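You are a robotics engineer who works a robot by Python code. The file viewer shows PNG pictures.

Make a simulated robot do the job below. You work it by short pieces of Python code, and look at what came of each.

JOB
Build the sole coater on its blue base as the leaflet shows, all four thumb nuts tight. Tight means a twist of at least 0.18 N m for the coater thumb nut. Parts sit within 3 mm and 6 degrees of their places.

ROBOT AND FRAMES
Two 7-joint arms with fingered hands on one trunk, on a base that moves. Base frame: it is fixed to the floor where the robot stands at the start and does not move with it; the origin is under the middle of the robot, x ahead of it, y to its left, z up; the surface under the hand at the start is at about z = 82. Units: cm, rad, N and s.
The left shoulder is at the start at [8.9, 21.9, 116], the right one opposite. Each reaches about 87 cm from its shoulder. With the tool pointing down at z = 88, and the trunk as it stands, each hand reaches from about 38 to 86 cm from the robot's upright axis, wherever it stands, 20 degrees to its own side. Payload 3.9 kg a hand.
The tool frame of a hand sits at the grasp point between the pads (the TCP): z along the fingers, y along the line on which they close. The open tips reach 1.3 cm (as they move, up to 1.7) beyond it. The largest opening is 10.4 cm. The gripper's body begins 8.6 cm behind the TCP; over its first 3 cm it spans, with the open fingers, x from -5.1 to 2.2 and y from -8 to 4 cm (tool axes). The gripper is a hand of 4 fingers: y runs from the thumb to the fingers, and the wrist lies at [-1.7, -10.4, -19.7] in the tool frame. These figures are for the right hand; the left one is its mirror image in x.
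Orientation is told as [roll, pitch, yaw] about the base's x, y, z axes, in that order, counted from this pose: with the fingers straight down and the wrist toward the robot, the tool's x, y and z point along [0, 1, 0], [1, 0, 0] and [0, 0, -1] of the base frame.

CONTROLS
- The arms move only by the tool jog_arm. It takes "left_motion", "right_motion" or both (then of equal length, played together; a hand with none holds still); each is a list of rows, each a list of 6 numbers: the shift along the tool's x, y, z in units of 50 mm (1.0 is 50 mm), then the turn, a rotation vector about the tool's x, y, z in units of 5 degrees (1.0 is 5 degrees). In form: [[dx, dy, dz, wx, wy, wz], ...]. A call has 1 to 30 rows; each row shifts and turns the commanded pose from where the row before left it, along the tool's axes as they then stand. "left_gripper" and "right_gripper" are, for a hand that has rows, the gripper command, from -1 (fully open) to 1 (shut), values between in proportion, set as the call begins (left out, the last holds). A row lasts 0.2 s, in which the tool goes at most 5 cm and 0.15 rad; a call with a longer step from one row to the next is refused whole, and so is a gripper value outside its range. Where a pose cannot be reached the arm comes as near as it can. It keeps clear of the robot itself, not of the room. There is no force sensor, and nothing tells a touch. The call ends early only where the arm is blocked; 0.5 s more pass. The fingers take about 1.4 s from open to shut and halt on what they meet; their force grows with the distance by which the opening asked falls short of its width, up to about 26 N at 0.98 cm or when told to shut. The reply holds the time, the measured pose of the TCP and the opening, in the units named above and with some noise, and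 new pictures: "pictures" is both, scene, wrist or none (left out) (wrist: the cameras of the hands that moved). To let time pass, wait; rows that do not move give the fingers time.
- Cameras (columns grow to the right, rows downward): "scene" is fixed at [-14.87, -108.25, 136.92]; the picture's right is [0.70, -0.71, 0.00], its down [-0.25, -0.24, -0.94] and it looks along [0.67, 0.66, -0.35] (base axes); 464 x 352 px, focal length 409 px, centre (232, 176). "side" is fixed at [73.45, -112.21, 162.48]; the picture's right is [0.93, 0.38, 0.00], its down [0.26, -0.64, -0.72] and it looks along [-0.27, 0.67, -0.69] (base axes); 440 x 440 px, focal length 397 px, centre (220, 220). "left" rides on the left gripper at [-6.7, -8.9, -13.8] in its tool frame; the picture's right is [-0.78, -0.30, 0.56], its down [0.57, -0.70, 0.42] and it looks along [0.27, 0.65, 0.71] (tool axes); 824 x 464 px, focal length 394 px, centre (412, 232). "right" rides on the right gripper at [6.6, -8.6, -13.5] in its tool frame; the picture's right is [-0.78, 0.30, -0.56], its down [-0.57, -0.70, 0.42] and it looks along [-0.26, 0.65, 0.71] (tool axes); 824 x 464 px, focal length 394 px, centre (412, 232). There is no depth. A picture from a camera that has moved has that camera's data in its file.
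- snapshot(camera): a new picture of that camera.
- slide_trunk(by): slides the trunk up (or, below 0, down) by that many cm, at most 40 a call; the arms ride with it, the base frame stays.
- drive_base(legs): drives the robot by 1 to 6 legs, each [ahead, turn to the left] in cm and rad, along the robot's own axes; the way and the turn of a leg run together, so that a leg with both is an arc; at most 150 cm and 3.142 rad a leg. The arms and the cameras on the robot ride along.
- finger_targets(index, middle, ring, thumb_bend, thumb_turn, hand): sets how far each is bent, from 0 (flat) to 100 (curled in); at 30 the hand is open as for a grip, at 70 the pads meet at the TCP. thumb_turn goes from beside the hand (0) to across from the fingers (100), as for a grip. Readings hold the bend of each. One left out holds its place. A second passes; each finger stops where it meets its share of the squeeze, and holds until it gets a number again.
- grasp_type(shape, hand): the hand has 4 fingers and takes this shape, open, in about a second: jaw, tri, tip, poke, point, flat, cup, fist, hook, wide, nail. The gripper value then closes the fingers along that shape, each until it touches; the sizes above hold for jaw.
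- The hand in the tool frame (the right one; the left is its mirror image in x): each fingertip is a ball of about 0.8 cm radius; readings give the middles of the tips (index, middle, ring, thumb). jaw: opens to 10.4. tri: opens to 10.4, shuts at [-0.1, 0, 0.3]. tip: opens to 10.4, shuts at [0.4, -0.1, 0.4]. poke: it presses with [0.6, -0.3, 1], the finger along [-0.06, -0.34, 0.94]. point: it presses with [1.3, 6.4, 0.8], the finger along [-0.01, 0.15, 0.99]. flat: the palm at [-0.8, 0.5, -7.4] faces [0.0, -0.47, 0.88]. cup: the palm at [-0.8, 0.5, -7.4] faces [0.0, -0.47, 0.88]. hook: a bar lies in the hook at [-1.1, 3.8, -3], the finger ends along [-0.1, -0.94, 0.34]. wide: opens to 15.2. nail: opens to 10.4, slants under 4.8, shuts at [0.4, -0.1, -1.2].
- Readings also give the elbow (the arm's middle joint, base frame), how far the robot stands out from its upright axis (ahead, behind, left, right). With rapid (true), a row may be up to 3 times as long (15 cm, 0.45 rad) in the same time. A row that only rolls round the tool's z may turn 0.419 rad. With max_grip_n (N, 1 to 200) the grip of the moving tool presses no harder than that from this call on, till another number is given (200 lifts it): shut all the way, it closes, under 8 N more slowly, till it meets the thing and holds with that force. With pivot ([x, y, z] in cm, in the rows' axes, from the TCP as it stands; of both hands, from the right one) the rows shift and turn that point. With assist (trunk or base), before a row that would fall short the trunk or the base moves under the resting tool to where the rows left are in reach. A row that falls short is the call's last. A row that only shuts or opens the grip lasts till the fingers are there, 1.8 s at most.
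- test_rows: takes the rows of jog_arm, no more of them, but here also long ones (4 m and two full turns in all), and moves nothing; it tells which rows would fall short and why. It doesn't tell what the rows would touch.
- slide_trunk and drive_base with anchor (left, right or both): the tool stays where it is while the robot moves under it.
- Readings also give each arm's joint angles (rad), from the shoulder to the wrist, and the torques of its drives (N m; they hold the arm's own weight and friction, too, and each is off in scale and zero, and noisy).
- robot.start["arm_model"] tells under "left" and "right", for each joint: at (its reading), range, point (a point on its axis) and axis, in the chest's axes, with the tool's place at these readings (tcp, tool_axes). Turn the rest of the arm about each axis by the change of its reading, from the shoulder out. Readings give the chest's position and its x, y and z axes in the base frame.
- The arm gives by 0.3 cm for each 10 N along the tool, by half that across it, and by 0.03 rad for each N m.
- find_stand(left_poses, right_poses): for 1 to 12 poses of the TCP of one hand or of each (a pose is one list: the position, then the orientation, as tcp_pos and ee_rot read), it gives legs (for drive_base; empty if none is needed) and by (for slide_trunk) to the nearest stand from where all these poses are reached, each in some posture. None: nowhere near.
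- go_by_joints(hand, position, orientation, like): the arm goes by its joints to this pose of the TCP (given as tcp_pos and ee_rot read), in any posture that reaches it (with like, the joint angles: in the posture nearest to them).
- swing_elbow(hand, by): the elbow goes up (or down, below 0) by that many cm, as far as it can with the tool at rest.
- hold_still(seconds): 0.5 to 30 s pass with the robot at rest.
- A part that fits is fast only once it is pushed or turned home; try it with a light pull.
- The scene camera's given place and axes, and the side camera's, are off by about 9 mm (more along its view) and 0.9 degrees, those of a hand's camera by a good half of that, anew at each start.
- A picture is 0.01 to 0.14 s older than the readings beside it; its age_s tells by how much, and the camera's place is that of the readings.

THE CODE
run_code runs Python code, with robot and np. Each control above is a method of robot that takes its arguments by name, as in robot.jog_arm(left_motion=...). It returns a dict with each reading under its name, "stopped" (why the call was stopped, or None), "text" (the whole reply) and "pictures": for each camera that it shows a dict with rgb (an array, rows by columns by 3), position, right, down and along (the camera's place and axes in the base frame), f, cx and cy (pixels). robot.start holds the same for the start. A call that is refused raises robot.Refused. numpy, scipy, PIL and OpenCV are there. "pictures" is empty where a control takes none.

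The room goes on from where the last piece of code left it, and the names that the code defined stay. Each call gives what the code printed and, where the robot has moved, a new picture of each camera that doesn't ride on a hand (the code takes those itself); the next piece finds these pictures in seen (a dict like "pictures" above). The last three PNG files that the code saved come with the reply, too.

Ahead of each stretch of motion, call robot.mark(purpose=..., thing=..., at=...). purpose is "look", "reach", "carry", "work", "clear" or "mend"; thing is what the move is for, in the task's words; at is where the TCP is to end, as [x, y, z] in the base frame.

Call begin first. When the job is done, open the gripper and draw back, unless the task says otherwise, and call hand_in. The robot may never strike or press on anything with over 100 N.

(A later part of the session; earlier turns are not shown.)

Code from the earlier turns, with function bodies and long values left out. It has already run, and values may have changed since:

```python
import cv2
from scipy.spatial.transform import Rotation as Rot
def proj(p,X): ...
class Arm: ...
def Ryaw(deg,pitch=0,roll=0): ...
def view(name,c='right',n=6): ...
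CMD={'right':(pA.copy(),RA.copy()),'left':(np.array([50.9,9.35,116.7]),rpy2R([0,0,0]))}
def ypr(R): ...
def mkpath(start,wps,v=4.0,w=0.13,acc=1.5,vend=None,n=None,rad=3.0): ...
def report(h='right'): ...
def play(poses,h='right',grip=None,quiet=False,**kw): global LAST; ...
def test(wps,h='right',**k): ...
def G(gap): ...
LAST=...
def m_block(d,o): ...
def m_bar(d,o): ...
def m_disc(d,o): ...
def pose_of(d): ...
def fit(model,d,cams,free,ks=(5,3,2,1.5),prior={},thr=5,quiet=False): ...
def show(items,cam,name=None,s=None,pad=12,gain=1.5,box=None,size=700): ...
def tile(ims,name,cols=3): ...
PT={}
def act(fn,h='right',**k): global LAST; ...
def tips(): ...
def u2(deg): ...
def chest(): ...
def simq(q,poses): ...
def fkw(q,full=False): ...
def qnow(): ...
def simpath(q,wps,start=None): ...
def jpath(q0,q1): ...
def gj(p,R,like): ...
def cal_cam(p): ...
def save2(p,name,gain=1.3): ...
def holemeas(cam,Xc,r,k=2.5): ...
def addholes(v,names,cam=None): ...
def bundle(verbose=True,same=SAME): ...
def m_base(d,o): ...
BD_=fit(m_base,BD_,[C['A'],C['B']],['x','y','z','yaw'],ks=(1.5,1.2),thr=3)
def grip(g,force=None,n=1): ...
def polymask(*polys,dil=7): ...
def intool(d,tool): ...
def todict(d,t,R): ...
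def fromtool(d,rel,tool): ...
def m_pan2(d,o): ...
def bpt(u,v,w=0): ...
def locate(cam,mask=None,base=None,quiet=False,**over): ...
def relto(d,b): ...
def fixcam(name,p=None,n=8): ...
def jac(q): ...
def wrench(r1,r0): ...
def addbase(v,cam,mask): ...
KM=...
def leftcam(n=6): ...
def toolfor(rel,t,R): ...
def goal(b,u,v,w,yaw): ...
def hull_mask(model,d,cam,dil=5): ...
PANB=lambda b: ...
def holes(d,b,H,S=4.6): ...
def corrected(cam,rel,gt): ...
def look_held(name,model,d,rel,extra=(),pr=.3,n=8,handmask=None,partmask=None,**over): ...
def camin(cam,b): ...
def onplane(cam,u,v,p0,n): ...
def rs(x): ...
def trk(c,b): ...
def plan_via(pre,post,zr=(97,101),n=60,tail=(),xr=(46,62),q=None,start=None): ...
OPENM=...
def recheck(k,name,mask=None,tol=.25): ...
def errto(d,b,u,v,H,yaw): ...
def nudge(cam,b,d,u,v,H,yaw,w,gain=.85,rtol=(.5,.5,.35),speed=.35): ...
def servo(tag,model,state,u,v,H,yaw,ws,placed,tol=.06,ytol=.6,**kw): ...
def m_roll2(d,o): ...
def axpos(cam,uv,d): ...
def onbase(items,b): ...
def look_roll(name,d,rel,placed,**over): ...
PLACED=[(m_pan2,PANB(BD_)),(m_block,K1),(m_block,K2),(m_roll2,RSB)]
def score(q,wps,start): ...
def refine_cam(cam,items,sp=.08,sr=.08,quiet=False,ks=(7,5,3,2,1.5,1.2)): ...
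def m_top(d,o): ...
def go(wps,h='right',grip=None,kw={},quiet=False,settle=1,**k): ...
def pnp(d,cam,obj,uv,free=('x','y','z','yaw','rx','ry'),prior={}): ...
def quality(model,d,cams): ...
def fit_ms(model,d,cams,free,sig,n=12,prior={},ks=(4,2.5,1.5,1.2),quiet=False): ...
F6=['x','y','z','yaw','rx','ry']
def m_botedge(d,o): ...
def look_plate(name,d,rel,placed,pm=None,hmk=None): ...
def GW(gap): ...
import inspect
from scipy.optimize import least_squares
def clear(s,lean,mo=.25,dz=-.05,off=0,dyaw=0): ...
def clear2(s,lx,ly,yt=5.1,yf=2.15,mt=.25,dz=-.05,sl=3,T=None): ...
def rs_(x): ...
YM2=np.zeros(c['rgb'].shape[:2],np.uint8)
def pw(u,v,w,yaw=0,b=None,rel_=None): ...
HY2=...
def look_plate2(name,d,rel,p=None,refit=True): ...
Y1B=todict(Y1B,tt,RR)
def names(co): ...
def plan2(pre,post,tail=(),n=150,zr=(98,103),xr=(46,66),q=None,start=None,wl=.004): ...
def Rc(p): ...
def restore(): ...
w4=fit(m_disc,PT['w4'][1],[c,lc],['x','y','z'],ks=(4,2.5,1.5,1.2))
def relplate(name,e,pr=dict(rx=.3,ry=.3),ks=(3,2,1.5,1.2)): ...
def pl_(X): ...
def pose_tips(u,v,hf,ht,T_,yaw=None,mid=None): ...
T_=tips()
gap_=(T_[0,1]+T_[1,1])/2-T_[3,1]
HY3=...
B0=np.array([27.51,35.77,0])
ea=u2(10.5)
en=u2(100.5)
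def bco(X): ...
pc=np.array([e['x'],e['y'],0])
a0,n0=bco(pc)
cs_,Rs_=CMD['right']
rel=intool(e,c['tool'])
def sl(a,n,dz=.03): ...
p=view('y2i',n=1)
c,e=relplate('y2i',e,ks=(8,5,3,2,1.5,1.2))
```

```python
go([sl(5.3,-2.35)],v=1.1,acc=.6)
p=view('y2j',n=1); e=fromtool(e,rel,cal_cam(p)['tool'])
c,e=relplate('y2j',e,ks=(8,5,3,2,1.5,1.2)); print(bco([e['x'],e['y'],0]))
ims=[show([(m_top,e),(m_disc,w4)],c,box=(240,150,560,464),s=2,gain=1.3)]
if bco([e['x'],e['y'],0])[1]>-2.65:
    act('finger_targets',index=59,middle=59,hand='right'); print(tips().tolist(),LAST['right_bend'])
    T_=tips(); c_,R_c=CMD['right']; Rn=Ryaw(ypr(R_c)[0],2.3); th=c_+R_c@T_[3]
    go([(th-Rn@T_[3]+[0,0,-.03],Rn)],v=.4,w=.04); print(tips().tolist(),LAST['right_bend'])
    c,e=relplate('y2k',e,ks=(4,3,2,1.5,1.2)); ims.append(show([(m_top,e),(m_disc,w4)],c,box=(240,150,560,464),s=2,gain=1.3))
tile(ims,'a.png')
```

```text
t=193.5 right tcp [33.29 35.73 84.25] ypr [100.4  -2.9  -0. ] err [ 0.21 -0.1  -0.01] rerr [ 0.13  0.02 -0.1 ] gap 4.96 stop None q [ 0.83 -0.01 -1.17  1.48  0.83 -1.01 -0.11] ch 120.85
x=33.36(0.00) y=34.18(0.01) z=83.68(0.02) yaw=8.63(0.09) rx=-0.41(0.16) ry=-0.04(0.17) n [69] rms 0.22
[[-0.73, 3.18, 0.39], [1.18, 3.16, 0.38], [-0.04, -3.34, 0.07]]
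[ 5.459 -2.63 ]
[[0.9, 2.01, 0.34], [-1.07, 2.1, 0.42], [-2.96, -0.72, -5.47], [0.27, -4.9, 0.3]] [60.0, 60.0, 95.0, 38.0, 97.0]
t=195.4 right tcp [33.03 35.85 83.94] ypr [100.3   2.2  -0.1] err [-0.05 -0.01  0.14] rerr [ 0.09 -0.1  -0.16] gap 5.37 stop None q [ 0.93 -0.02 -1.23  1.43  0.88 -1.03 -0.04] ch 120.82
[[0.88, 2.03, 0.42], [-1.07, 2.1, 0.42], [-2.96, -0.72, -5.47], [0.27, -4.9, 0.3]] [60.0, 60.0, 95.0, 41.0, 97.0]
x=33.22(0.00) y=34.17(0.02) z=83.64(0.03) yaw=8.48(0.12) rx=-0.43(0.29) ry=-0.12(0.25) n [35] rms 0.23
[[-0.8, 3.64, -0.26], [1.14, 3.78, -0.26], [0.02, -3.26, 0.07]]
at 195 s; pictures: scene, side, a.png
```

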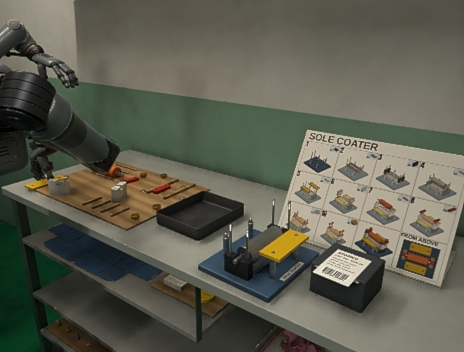

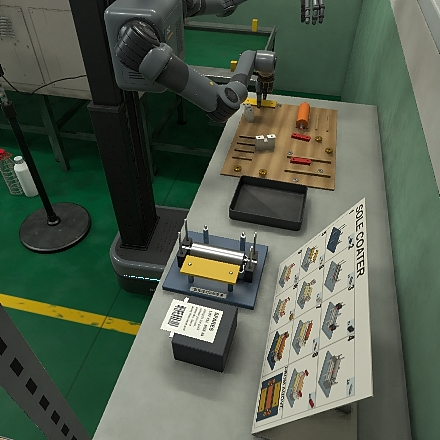

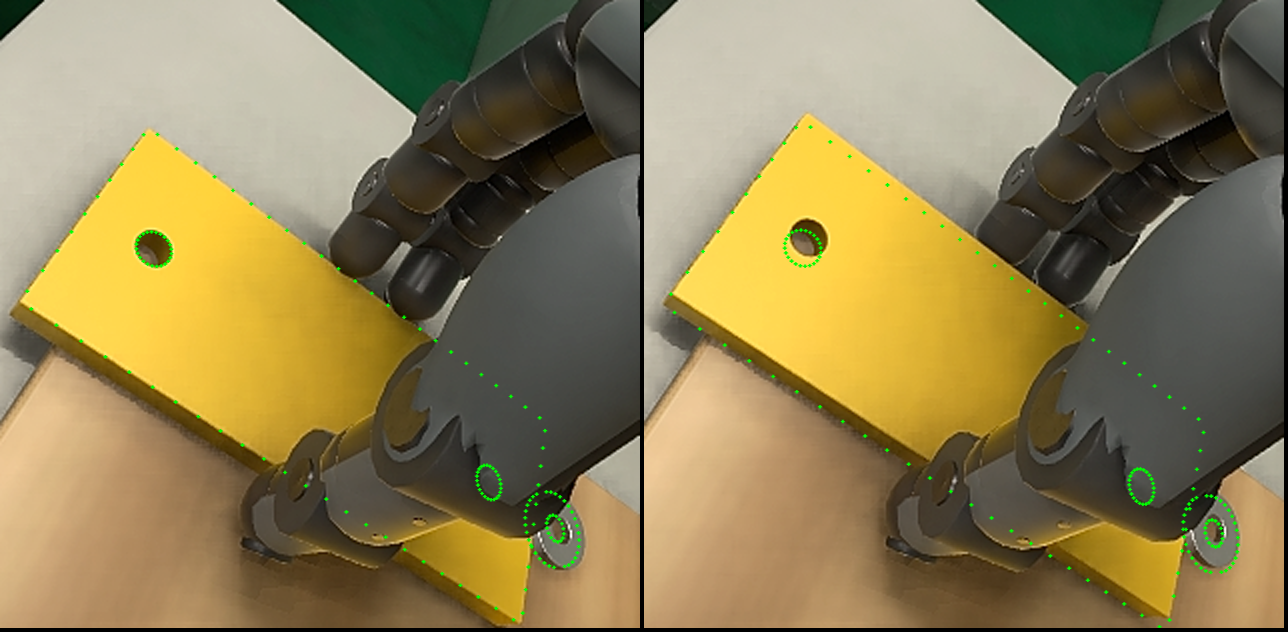

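```python
act('finger_targets',index=66,middle=66,thumb_bend=48,hand='right'); print(tips().tolist(),LAST['right_bend'],LAST['right_finger_gap'])
c,e=relplate('y2l',dict(e,y=e['y']+.25),ks=(3,2,1.5,1.2)); ims=[show([(m_top,e)],c,box=(240,150,560,464),s=2,gain=1.3)]; rel=intool(e,c['tool'])
robot.mark(purpose='carry',thing='second yellow plate',at=bpt(0,8,6.5).tolist())
c_,R_c=CMD['right']; go([(c_+[0,0,1.6],R_c)],v=.6); print(tips().tolist(),LAST['right_bend'])
p=view('y2m',n=1); e=fromtool(e,rel,cal_cam(p)['tool'])
c,e=relplate('y2m',e,pr=dict(rx=3,ry=3),ks=(5,3,2,1.5,1.2)); ims.append(show([(m_top,e)],c,box=(240,150,560,464),s=2,gain=1.3))
tile(ims,'a.png')
```

```text
[[0.91, 2.08, 0.53], [-1.09, 1.94, 0.52], [-2.96, -0.72, -5.47], [0.39, -4.38, 0.2]] [59.0, 60.0, 95.0, 47.0, 96.0] 5.02
x=33.18(0.01) y=34.37(0.02) z=83.66(0.03) yaw=9.36(0.14) rx=-0.36(0.28) ry=-0.24(0.24) n [23] rms 0.34
[[-0.76, 3.48, -0.35], [1.24, 3.37, -0.34], [-0.14, -2.96, 0.17]]
t=197.5 right tcp [33.21 36.02 85.32] ypr [100.2   2.1  -0.1] err [ 0.13  0.16 -0.08] rerr [ 0.2  -0.08 -0.27] gap 5.02 stop None q [ 0.95 -0.02 -1.21  1.45  0.89 -1.06 -0.03] ch 120.82
[[0.81, 2.26, 0.47], [-1.11, 2.13, 0.5], [-2.96, -0.72, -5.47], [0.33, -4.31, 0.29]] [59.0, 59.0, 95.0, 48.0, 97.0]
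x=33.17(0.01) y=34.85(0.03) z=84.37(0.04) yaw=7.45(0.22) rx=-3.21(1.30) ry=-5.63(0.68) n [23] rms 0.29
[[-0.73, 3.27, 0.68], [1.18, 3.24, 0.46], [0.1, -3.27, 0.65]]
at 198 s; pictures: scene, side, a.png
```

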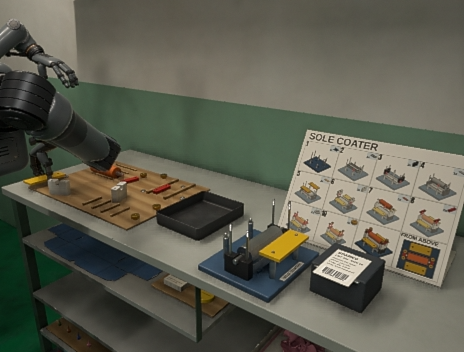

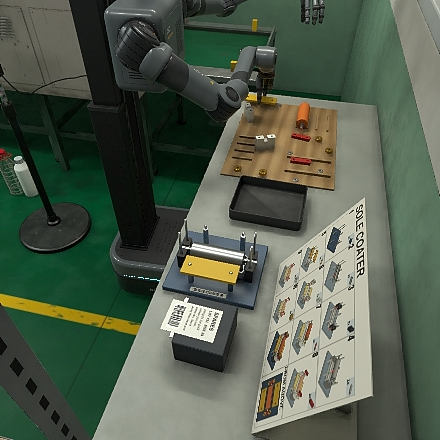

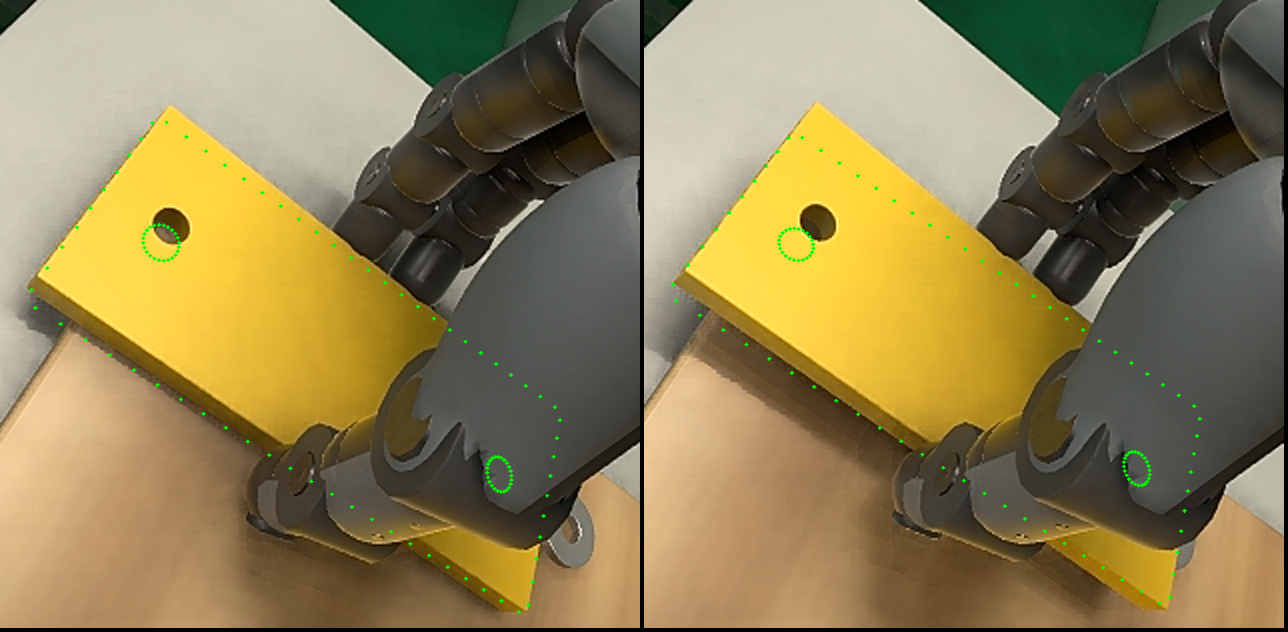

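```python
def platepnp(c,uvs,e0):
    ob=np.array([[-6.6,2.6,0],[-6.6,-2.6,0],[-5,0,0],[6.6,-2.6,0]],float)
    f=lambda x:(proj(c,x[:3]+ob@Rot.from_euler('xyz',x[3:],degrees=True).as_matrix().T)-np.array(uvs)).ravel()
    s=least_squares(f,[e0['x'],e0['y'],e0['z'],0,0,e0['yaw']]); print(np.abs(s.fun).max().round(2))
    return dict(e0,x=s.x[0],y=s.x[1],z=s.x[2],rx=s.x[3],ry=s.x[4],yaw=s.x[5])
e=platepnp(c,[(327,201),(259.5,285),(327,261),(502,454)],e)
YM3=YM2.copy(); cv2.fillPoly(YM3,[np.array([(403,270),(415,250),(470,280),(462,312),(432,292)])],1); HY3=YM3
c,e=relplate('y2m',e,pr={},ks=(2,1.5,1.2)); rel=intool(e,c['tool']); print(rel[0])
show([(m_top,e)],c,'a.png',box=(240,170,540,464),s=3,gain=1.3)
```

```text
0.19
x=33.15(0.01) y=34.80(0.02) z=85.20(0.03) yaw=7.60(0.15) rx=-3.61(0.34) ry=1.77(0.33) n [62] rms 0.23
[[-0.72, 3.38, -0.22], [1.2, 3.33, -0.19], [0.04, -3.16, -0.19]]
[ 0.226 -1.143  0.182]
at 198 s; pictures: a.png
```

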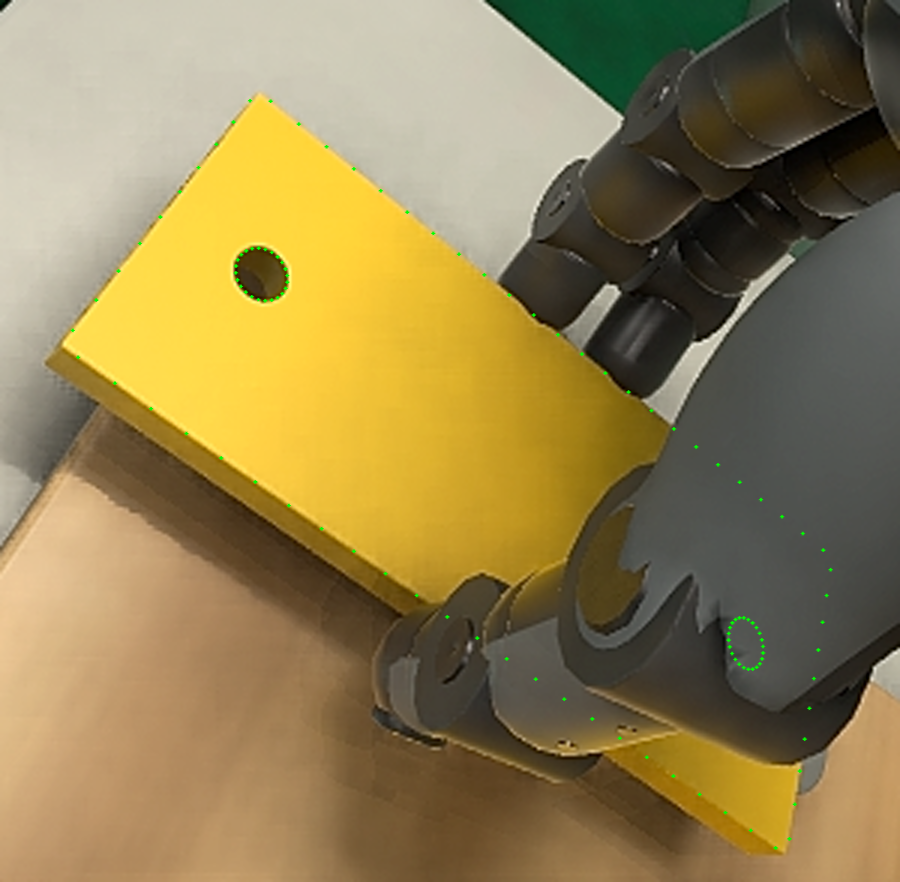

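```python
d=e
c_,R_c=CMD['right']; end=pw(0,6.6,7.5+.75)
wps=[(c_+[1,0,6],R_c,2.5),(np.array([50,-8,96.]),Ryaw(95)),(pw(0,8,11.5)[0],end[1]),end+(2,)]
print(end[0].round(2),ypr(end[1]).round(1))
print(simpath(qnow(),wps,CMD['right'])[0]); test(wps+[pw(0,6.6,6.25)])
po=mkpath(CMD['right'],wps,v=4.2,acc=1.2); print(len(po))
print(np.array([fromtool(d,rel,x)['z'] for x in po]).round(1), np.array([x[0][1] for x in po]).round())
```

```text
[ 48.72 -44.71  92.05] [99.4 -1.4 -2. ]
err 0.000 marg 0.30 q2max 1.34 q6max -1.09 end [-0.2   1.32  0.27  1.49  1.99 -1.68 -1.68] elb [ 17. -48. 114.]
every row is in reach
right fingertips at the last pose, as now bent (base frame): [[47.5, -42.6, 89.6], [49.5, -42.4, 89.6], [51.6, -45.0, 95.5], [49.0, -49.0, 89.6]]
26
[86.4 88.6 90.5 91.5 91.9 92.3 92.7 93.1 93.5 93.9 94.3 94.7 95.1 95.5 95.8 95.7 95.6 95.5 95.4 95.4 95.3 95.2 95.1 94.4 92.8 91.8] [ 36.  36.  35.  33.  29.  26.  22.  18.  14.  10.   6.   2.  -1.  -5.  -9. -13. -18. -22. -26. -30. -34. -38. -42. -43. -44. -45.]
at 198 s; pictures: scene, side
```

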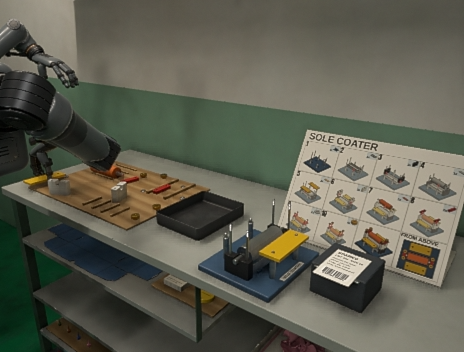

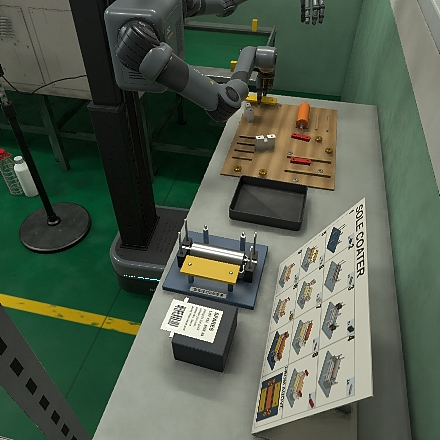

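```python
play(po+[po[-1]]); print(tips().tolist())
cv2.fillPoly(HY2,[np.array([(400,270),(420,220),(470,280),(440,300)])],1); YM2=YM3
c,b,d,rel=look_plate2('y2n',d,rel); er,r=errto(d,b,0,6.6,.75,0); print(er.round(3),r.round(2),holes(d,b,.75,10)[0].round(2),rel[0].round(2))
show([(m_top,d),(m_base,b)],c,'a.png',box=(0,120,600,464),s=2,gain=1.3)
```

```text
t=203.1 right tcp [ 48.77 -44.76  91.84] ypr [99.4 -1.5 -2. ] err [ 0.05 -0.05 -0.21] rerr [ 0.11  0.05 -0.08] gap 5.0 stop None q [-0.19  1.29  0.28  1.49  1.96 -1.7  -1.67] ch 120.95
[[0.81, 2.26, 0.47], [-1.11, 2.13, 0.5], [-2.96, -0.72, -5.47], [0.33, -4.31, 0.29]]
x=49.42(0.00) y=-52.45(0.01) z=83.53(0.02) yaw=6.92(0.05) rx=-0.04(0.04) ry=0.07(0.02) n [49] rms 0.17
x=48.74(0.00) y=-45.92(0.01) z=91.68(0.01) yaw=6.78(0.09) rx=0.08(0.18) ry=0.37(0.16) n [62] rms 0.26
[ 0.096 -0.044  7.405] [ 0.12  0.31 -0.14] [[ 5.1   6.54  7.38]
 [-4.9   6.57  7.43]] [ 0.21 -1.16  0.19]
at 203 s; pictures: scene, side, a.png
```

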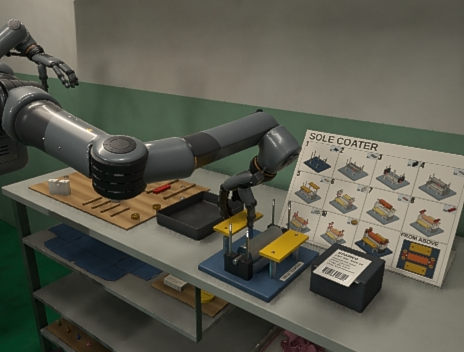

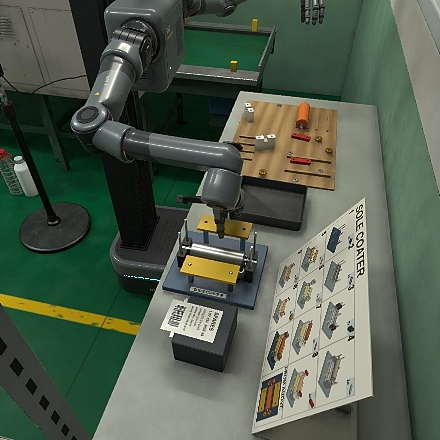

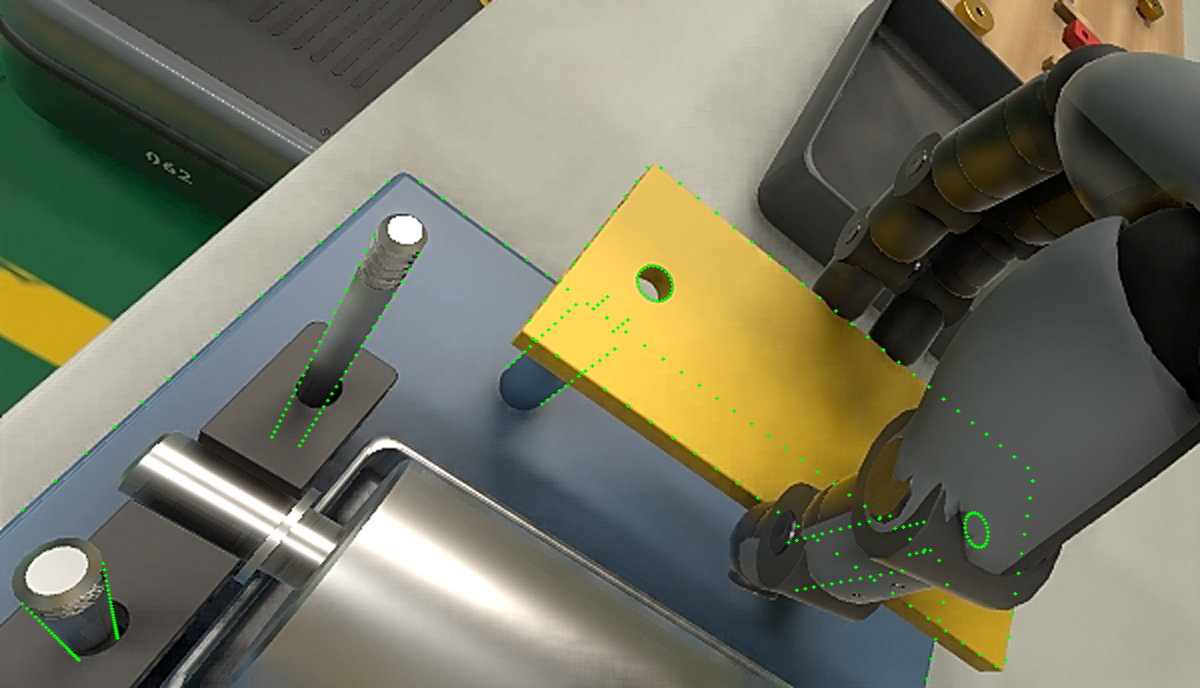

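```python
go([nudge(c,b,d,0,6.6,.75,0,6.8,rtol=(.5,.5,.3))],v=.35)
c,b,d,rel=look_plate2('y2o',d,rel); er,r=errto(d,b,0,6.6,.75,0); print(er.round(3),r.round(2),holes(d,b,.75,10)[0].round(2))
ims=[show([(m_top,d),(m_base,b)],c,box=(200,170,520,464),s=2,gain=1.3)]
if np.abs(holes(d,b,.75,10)[0][:,:2]-[[5,6.6],[-5,6.6]]).max()<.13:
    go([nudge(c,b,d,0,6.6,.75,0,5.55,rtol=(.6,.6,.4))],v=.25)
    c,b,d,rel=look_plate2('y2p',d,rel); er,r=errto(d,b,0,6.6,.75,0); print(er.round(3),r.round(2),holes(d,b,.75,10)[0].round(2),rel[0].round(2))
    ims.append(show([(m_top,d),(m_base,b)],c,box=(200,170,520,464),s=2,gain=1.3))
tile(ims,'a.png')
```

```text
t=203.8 right tcp [ 48.67 -44.75  91.36] ypr [99.2 -1.5 -2. ] err [ 0.03 -0.07 -0.08] rerr [ 0.11  0.05 -0.19] gap 5.0 stop None q [-0.18  1.28  0.28  1.49  1.96 -1.69 -1.67] ch 120.95
x=49.44(0.01) y=-52.49(0.01) z=83.53(0.02) yaw=6.91(0.05) rx=-0.05(0.06) ry=-0.01(0.03) n [45] rms 0.15
x=48.70(0.01) y=-45.93(0.01) z=91.14(0.02) yaw=6.73(0.09) rx=0.15(0.17) ry=0.84(0.16) n [62] rms 0.29
[ 0.048 -0.     6.864] [ 0.2   0.85 -0.17] [[ 5.05  6.58  6.79]
 [-4.95  6.61  6.94]]
t=205.3 right tcp [ 48.71 -44.64  90.23] ypr [99.4 -1.2 -2.9] err [0.13 0.05 0.1 ] rerr [-0.19 -0.   -0.1 ] gap 5.01 stop None q [-0.19  1.26  0.26  1.49  1.94 -1.67 -1.7 ] ch 120.92
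x=49.47(0.01) y=-52.42(0.02) z=83.48(0.02) yaw=6.88(0.05) rx=-0.03(0.06) ry=-0.12(0.03) n [43] rms 0.18
x=48.67(0.01) y=-45.80(0.01) z=90.01(0.01) yaw=6.96(0.10) rx=-0.49(0.17) ry=-0.03(0.16) n [56] rms 0.28
[0.005 0.058 5.782] [-0.46  0.08  0.08] [[ 5.    6.66  5.77]
 [-5.    6.65  5.79]] [ 0.2  -1.12  0.21]
at 205 s; pictures: scene, side, a.png
```

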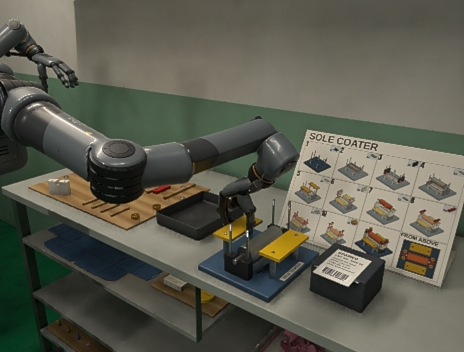

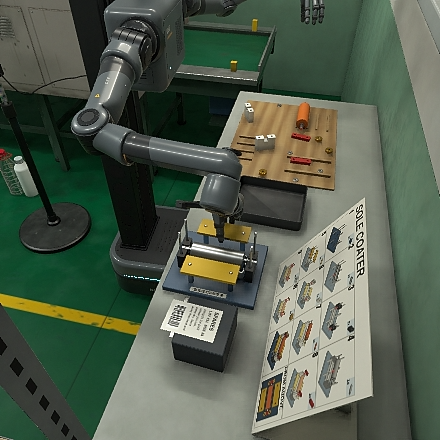

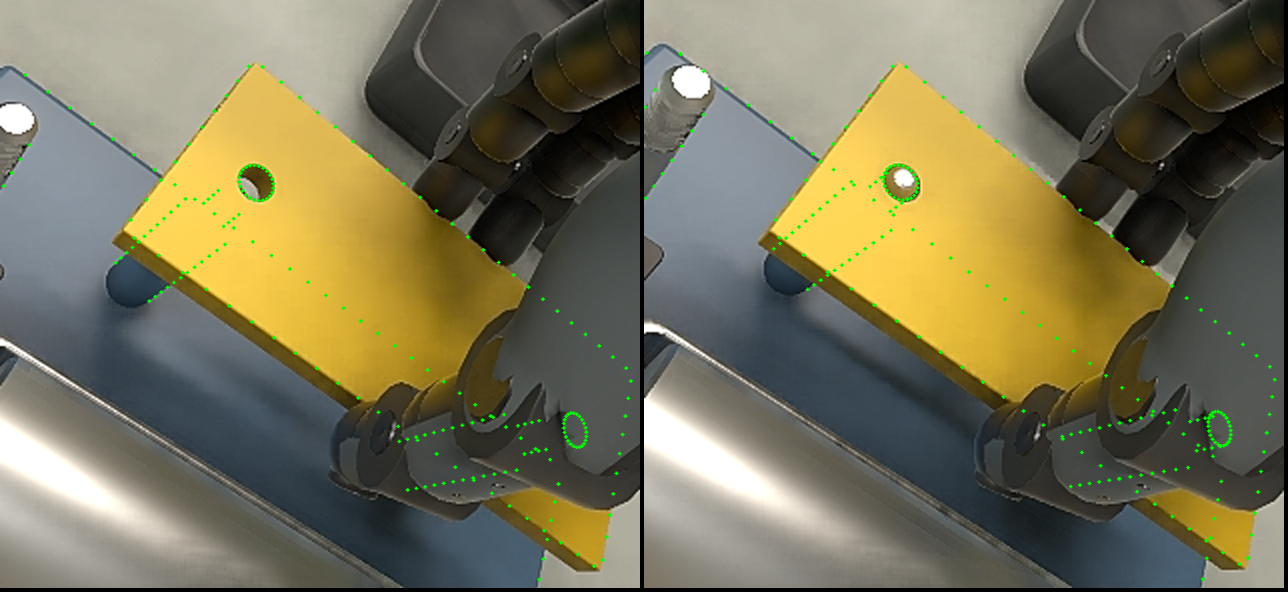

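```python
robot.mark(purpose='clear',thing='second yellow plate',at=(CMD['right'][0]+[0,0,8]).tolist())
act('finger_targets',index=54,middle=54,thumb_bend=42,hand='right'); print(tips().tolist(),LAST['right_finger_gap'])
p=view('y2q',n=8); c=cal_cam(p); c['mask']=cv2.dilate(YM2,np.ones((17,17),np.uint8))
d=fit(m_top,d,[c],F6,ks=(3,2,1.5,1.2),prior=dict(rx=1,ry=1))
mk=cv2.dilate(HY2,np.ones((17,17),np.uint8))|hull_mask(m_bar,d,c)
for m_,d_ in PLACED: mk=mk|hull_mask(m_,d_,c,3)
b=locate(c,mk,lugs=0); print(errto(d,b,0,6.6,.75,0))
show([(m_top,d),(m_base,b)],c,'a.png',box=(200,170,520,464),s=3,gain=1.3)
H1=PT['h1'][1]; PH=np.array([H1['x'],H1['y'],0]); ywh=H1['yaw']+90
cc,Rcur=CMD['right']; pre=[(cc+[0,.5,7],Rcur,2.5)]; post=[(PH+[0,0,92.5],Ryaw(ywh))]; tail=[(PH+[0,0,86.3],Ryaw(ywh))]
wps=plan_via(pre,post,tail=tail,zr=(95,99),xr=(44,56),n=40); test(wps+tail)
```

```text
[[0.94, 2.65, 0.39], [-1.06, 2.61, 0.41], [-2.96, -0.72, -5.47], [0.3, -4.63, 0.25]] 5.88
x=48.70(0.01) y=-45.83(0.02) z=89.96(0.03) yaw=6.62(0.14) rx=0.07(0.29) ry=-0.51(0.27) n [54] rms 0.29
x=49.43(0.01) y=-52.50(0.02) z=83.51(0.03) yaw=6.88(0.05) rx=-0.05(0.06) ry=-0.05(0.03) n [42] rms 0.20
(array([0.082, 0.108, 5.701]), array([ 0.118, -0.462, -0.255]))
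via [ 46.6 -20.1  95. ] 111.0 marg 0.28 [ 0.58  0.78 -0.75  1.97  1.49 -1.35 -0.93] 19
every row is in reach
right fingertips at the last pose, as now bent (base frame): [[42.5, 5.7, 85.9], [44.2, 6.7, 85.9], [47.6, 4.9, 91.7], [46.9, -0.2, 86.0]]
at 207 s; pictures: scene, side, a.png
```

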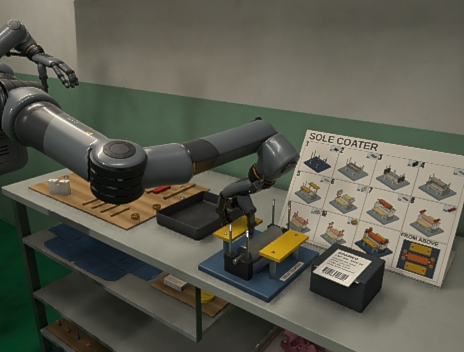

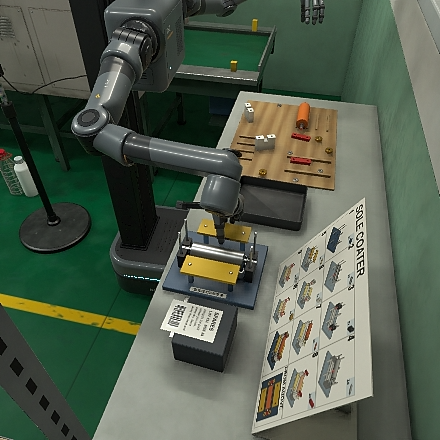

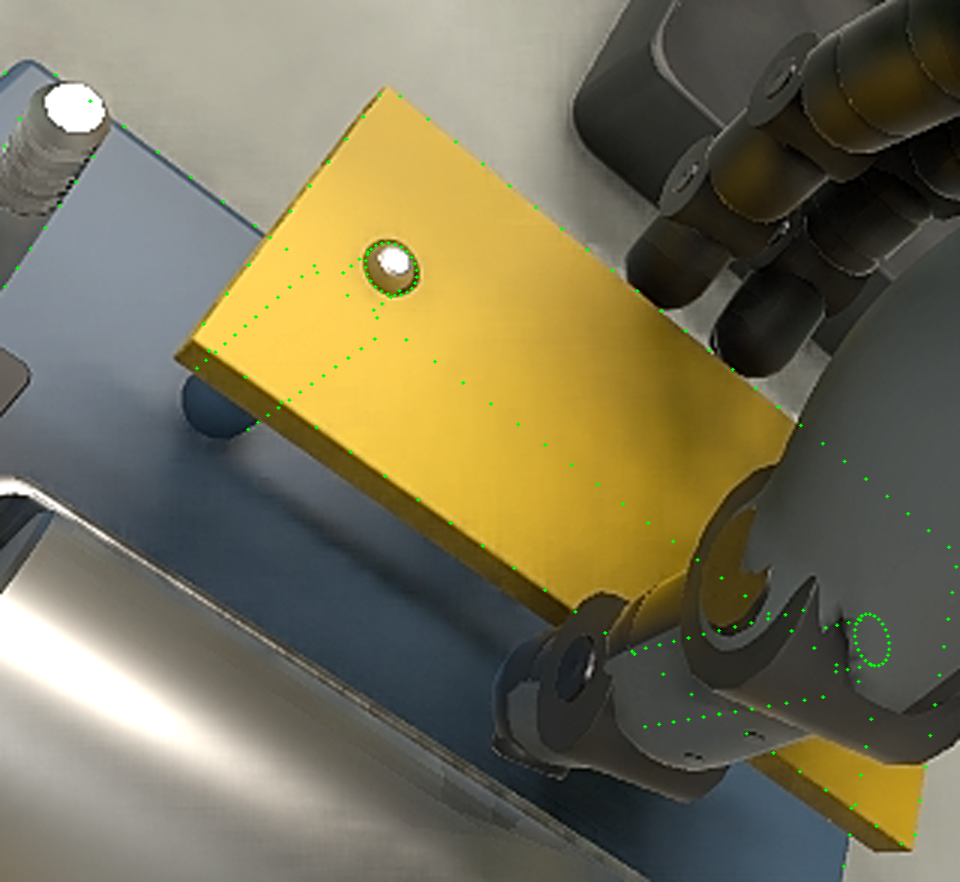

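```python
tt,RR=goal(BD_,0,6.6,6.3,0); Y2B=todict(dict(Y1B),tt,RR); PLACED.append((m_bar,Y2B))
robot.mark(purpose='reach',thing='first white block',at=[H1['x'],H1['y'],86.3])
go(wps,v=4.5,kw=dict(max_grip_n=7))
act('grasp_type',shape='jaw',hand='right'); print(tips().tolist())
p=view('h1a',n=8); c=cal_cam(p); lc=leftcam(4); c['mask']=polymask(OPENM)
e=fit(m_block,H1,[c,lc],['x','y','z','yaw'],ks=(4,2.5,1.5,1.2))
ims=[show([(m_block,e)],c,box=(200,120,620,464),s=2,gain=1.1)]
sc=fixcam('side'); ims.append(show([(m_bar,Y1B),(m_bar,Y2B)],sc,box=(165,205,275,305),s=7,gain=1.1))
tile(ims,'a.png')
```

```text
t=210.3 right tcp [44.7   3.92 92.51] ypr [122.    0.2   0.1] err [0.08 0.01 0.01] rerr [-0.21  0.01 -0.15] gap 5.96 stop None q [ 0.64  0.81 -0.66  2.05  1.58 -1.44 -0.83] ch 120.52
[[1.19, 5.76, 0.31], [-1.06, 5.69, 0.48], [-3.41, 5.4, 0.08], [0.05, -5.92, 0.06]]
x=44.65(0.01) y=3.96(0.01) z=87.69(0.01) yaw=32.18(0.15) n [63, 80] rms 0.24
at 211 s; pictures: scene, side, a.png
```

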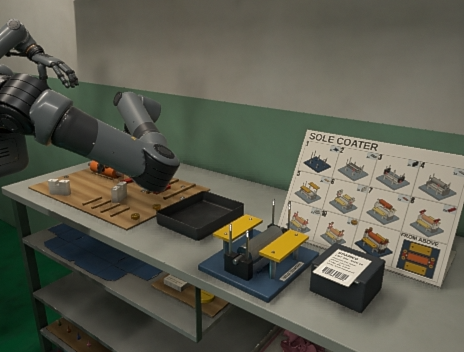

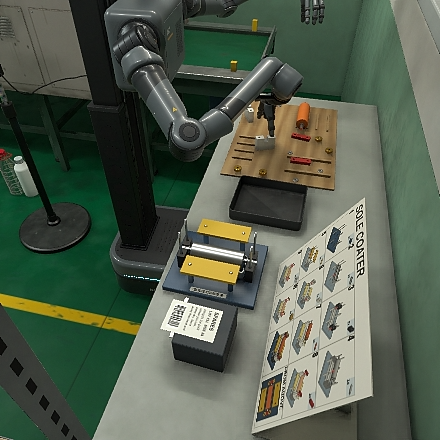

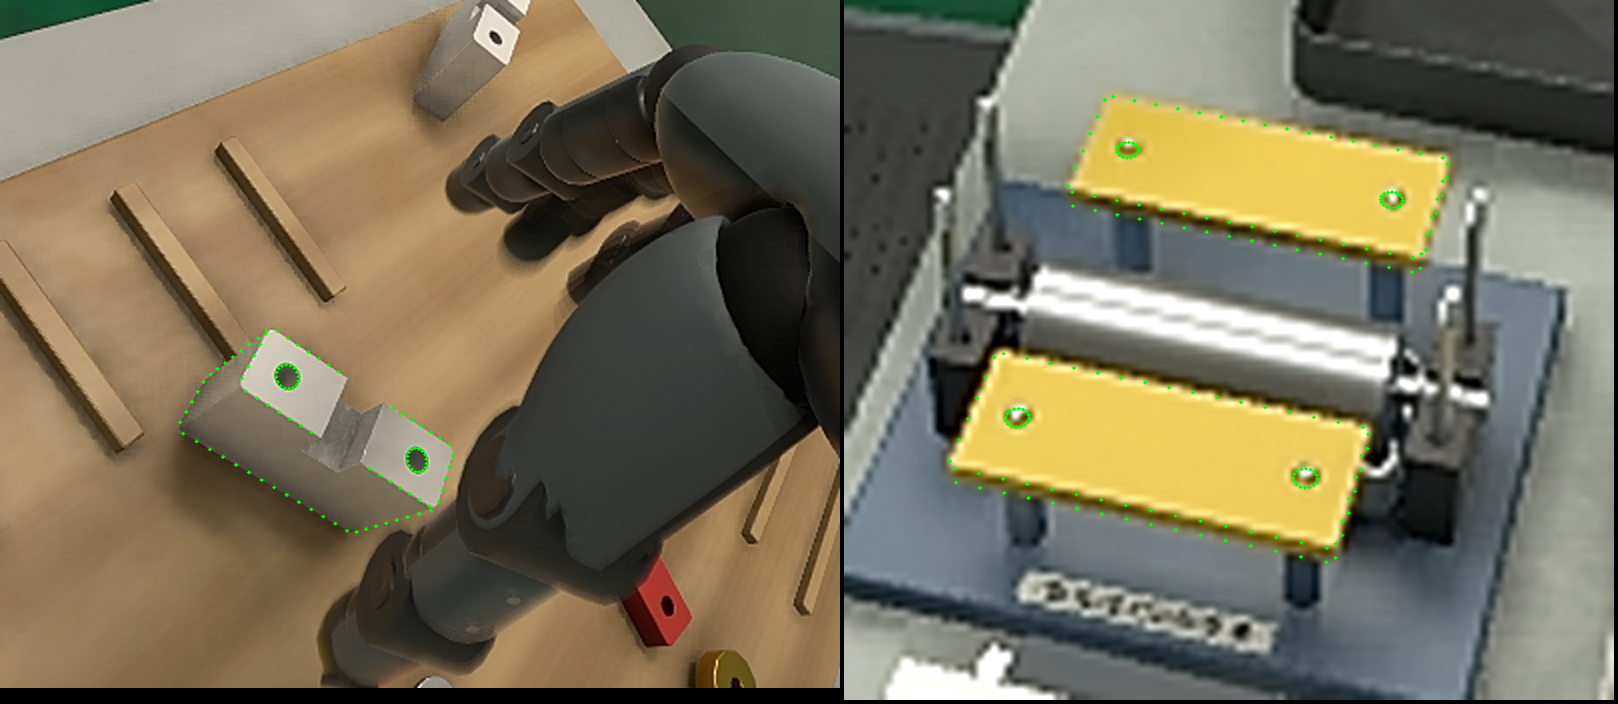

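```python
H1=e; PT['h1']=(m_block,dict(e)); PH=np.array([e['x'],e['y'],0]); ywh=e['yaw']+90
t4,R4=pose_of(e)
for uv_ in [(369.5,355),(352,345.5),(362,337.5),(381,352.5)]:
    print(((onplane(c,*uv_,t4+R4@[0,-1,0],R4[:,1])-t4)@R4).round(2)) if 1 else 0
```

```text
[ 0.6  -1.   -1.12]
[-0.55 -1.   -1.26]
[-0.74 -1.    0.27]
[ 0.75 -1.   -0.06]
at 211 s; pictures: none, as the robot has not moved
```

```python
zg=e['z']-1.38
go([(PH+[0,0,zg+2],Ryaw(ywh),2),(PH+[0,0,zg],Ryaw(ywh),1)],grip=G(4.2)); print(tips().tolist())
grip(1,7)
p=view('h1b',n=4); c=cal_cam(p); c['mask']=polymask(KM)
d=fit(m_block,e,[c],F6,ks=(6,4,2.5,1.5,1.2),prior=dict(z=.05,rx=2,ry=2)); rel=intool(d,c['tool']); print(rel[0].round(2))
show([(m_block,d)],c,'a.png',box=(280,170,560,464),s=3,gain=1.2)
```

```text
t=213.2 right tcp [44.82  3.9  86.39] ypr [122.    0.2   0.1] err [ 0.17 -0.06  0.08] rerr [-0.18 -0.04 -0.14] gap 4.33 stop None q [ 0.57  0.78 -0.74  1.98  1.49 -1.36 -0.92] ch 120.52
[[0.96, 2.81, 0.5], [-1.16, 2.93, 0.39], [-3.18, 2.85, 0.05], [0.01, -3.19, 0.3]]
t=215.1 right tcp [44.84  3.89 86.38] ypr [122.    0.2   0.1] err [ 0.19 -0.07  0.07] rerr [-0.18 -0.04 -0.14] gap 1.53 stop None q [ 0.57  0.78 -0.74  1.98  1.49 -1.36 -0.92] ch 120.52
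 tips [[0.76, 1.29, 0.48], [-1.09, 1.37, 0.24], [-3.04, 1.09, 0.2], [-0.02, -2.05, 0.35]] [66.0, 67.0, 68.0, 61.0, 100.0]
Traceback (most recent call last):
  File "code151", line 5, in <module>
    d=fit(m_block,e,[c],F6,ks=(6,4,2.5,1.5,1.2),prior=dict(z=.05,rx=2,ry=2)); rel=intool(d,c['tool']); print(rel[0].round(2))
  File "code19", line 86, in fit
    s=least_squares(res,[d[f] for f in free],x_scale='jac',max_nfev=15); d.update(zip(free,map(float,s.x)))
                         ~^^^
KeyError: 'rx'
at 215 s; pictures: scene, side
```

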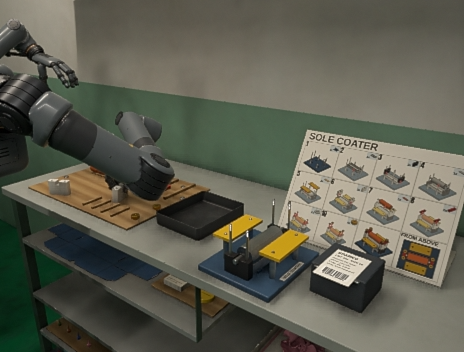

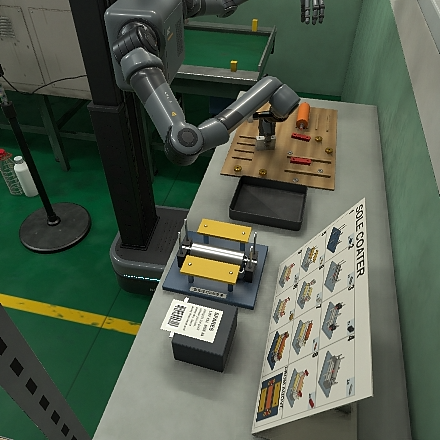

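```python
e=dict(e,rx=0,ry=0)
p=view('h1b',n=4); c=cal_cam(p); c['mask']=polymask(KM)
d=fit_ms(m_block,e,[c],F6,prior=dict(x=.4,y=.4,z=.1,yaw=5,rx=4,ry=4)) if 0 else fit(m_block,e,[c],F6,ks=(9,6,4,2.5,1.5,1.2),prior=dict(z=.1,rx=4,ry=4)); rel=intool(d,c['tool']); print(rel[0].round(2))
show([(m_block,d)],c,'a.png',box=(280,170,560,464),s=3,gain=1.2); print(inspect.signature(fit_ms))
```

```text
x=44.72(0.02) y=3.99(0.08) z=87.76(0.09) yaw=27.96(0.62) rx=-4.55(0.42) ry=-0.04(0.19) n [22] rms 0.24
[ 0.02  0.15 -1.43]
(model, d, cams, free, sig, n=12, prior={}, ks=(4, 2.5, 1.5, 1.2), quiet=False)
at 215 s; pictures: a.png
```

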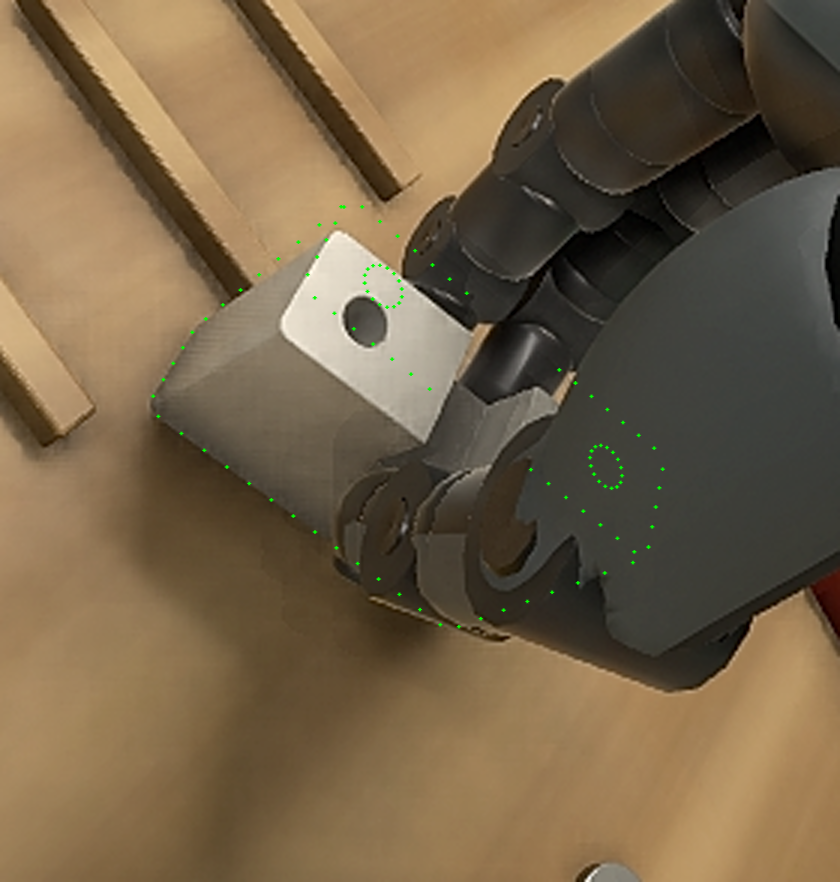

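```python
def held_ms(model,e,c,T_=None,sig=dict(x=.15,y=.15,z=.05,yaw=2.5,rx=2,ry=1),n=24,prior=dict(z=.1,rx=5,ry=3)):
    T_=tips() if T_ is None else T_; t,R=c['tool']; r0=intool(e,c['tool']); r0[0][1]=((T_[0,1]+T_[1,1])/2+T_[3,1])/2
    return fit_ms(model,fromtool(e,r0,c['tool']),[c],F6,sig,n=n,prior=prior)
d=held_ms(m_block,e,c); rel=intool(d,c['tool']); print(rel[0].round(2))
show([(m_block,d)],c,'a.png',box=(280,170,560,464),s=3,gain=1.2)
```

```text
q [3.96, 3.96, 3.95, 3.95, 3.95]
x=45.04(0.01) y=3.44(0.04) z=87.69(0.05) yaw=28.57(0.36) rx=4.66(0.19) ry=0.02(0.15) n [51] rms 0.27
[ 0.03 -0.48 -1.36]
at 215 s; pictures: a.png
```

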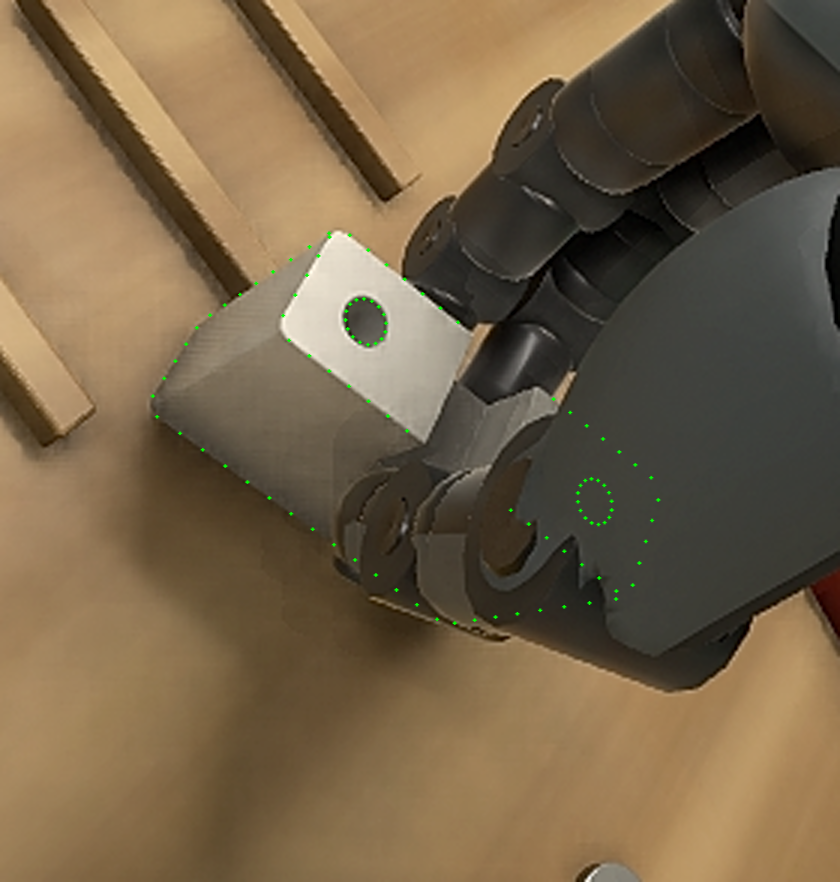

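```python
HW=4.76
end=pw(8.7,0,12.4+HW,-90); print(end[0].round(2),ypr(end[1]).round(1))
cc,Rcur=CMD['right']; pre=[(cc+[0,0,6.5],Rcur,2.5)]; post=[(end[0]+[0,2,2.2],end[1]),end+(2,)]; tail=[pw(8.7,0,4.45+HW,-90)]
wps=plan_via(pre,post,tail=tail,zr=(99,103),xr=(46,62),n=60); print(simpath(qnow(),wps+tail,CMD['right'])[0]); test(wps+tail)
```

```text
[ 58.49 -51.33  99.35] [10.4  4.8  0.2]
via [ 51.6 -22.7  99. ] 66.0 marg 0.28 [-0.29  1.32  0.25  1.59  1.41 -0.98 -0.12] 24
err 0.000 marg 0.28 q2max 1.39 q6max -1.00 end [-0.28  1.3   0.27  1.59  1.39 -1.   -0.13] elb [ 16. -48. 113.]
every row is in reach
right fingertips at the last pose, as now bent (base frame): [[59.7, -50.3, 90.9], [60.0, -52.2, 91.0], [60.2, -54.1, 91.2], [56.6, -51.7, 91.3]]
at 215 s; pictures: scene, side
```

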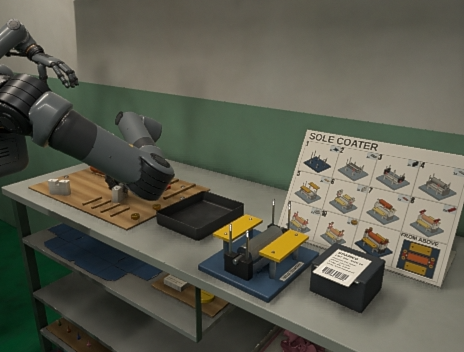

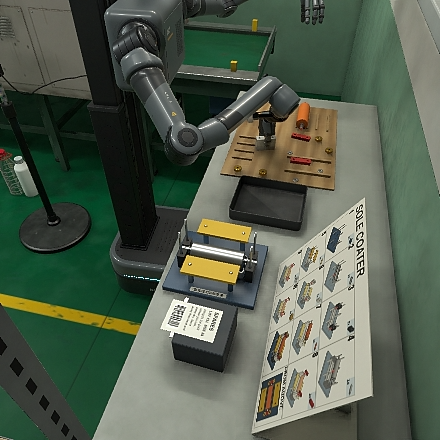

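```python
robot.mark(purpose='carry',thing='first white block',at=tail[0][0].tolist())
go(wps,v=4.3); print(tips().tolist())
c,b,d,rel=look_held('h1c',m_block,d,rel,PLACED,pr=2); er,r=errto(d,b,8.7,0,HW,-90); print(er.round(3),r.round(2),rel[0].round(2),holes(d,b,HW)[0].round(2)); trk(c,b)
show([(m_block,d),(m_base,b)],c,'a.png',box=(100,130,600,464),s=2,gain=1.2)
```

```text
t=219.9 right tcp [ 58.64 -51.45  99.45] ypr [10.4  4.5  0.2] err [ 0.15 -0.12  0.1 ] rerr [-0.02 -0.27  0.02] gap 1.49 stop None q [-0.31  1.37  0.43  1.62  1.45 -1.15 -0.1 ] ch 120.6
[[0.76, 1.29, 0.48], [-1.07, 1.28, 0.28], [-3.04, 1.09, 0.2], [-0.02, -2.05, 0.35]]
[ 0.032 -0.149 12.675] [-0.63  0.08 -0.49] [ 0.04 -0.49 -1.36] [[ 8.71 -2.45 12.7 ]
 [ 8.75  2.15 12.65]]
true-cmd [ 0.061 -0.097  0.275] [ 0.06 -0.25 -0.05]
at 220 s; pictures: scene, side, a.png
```

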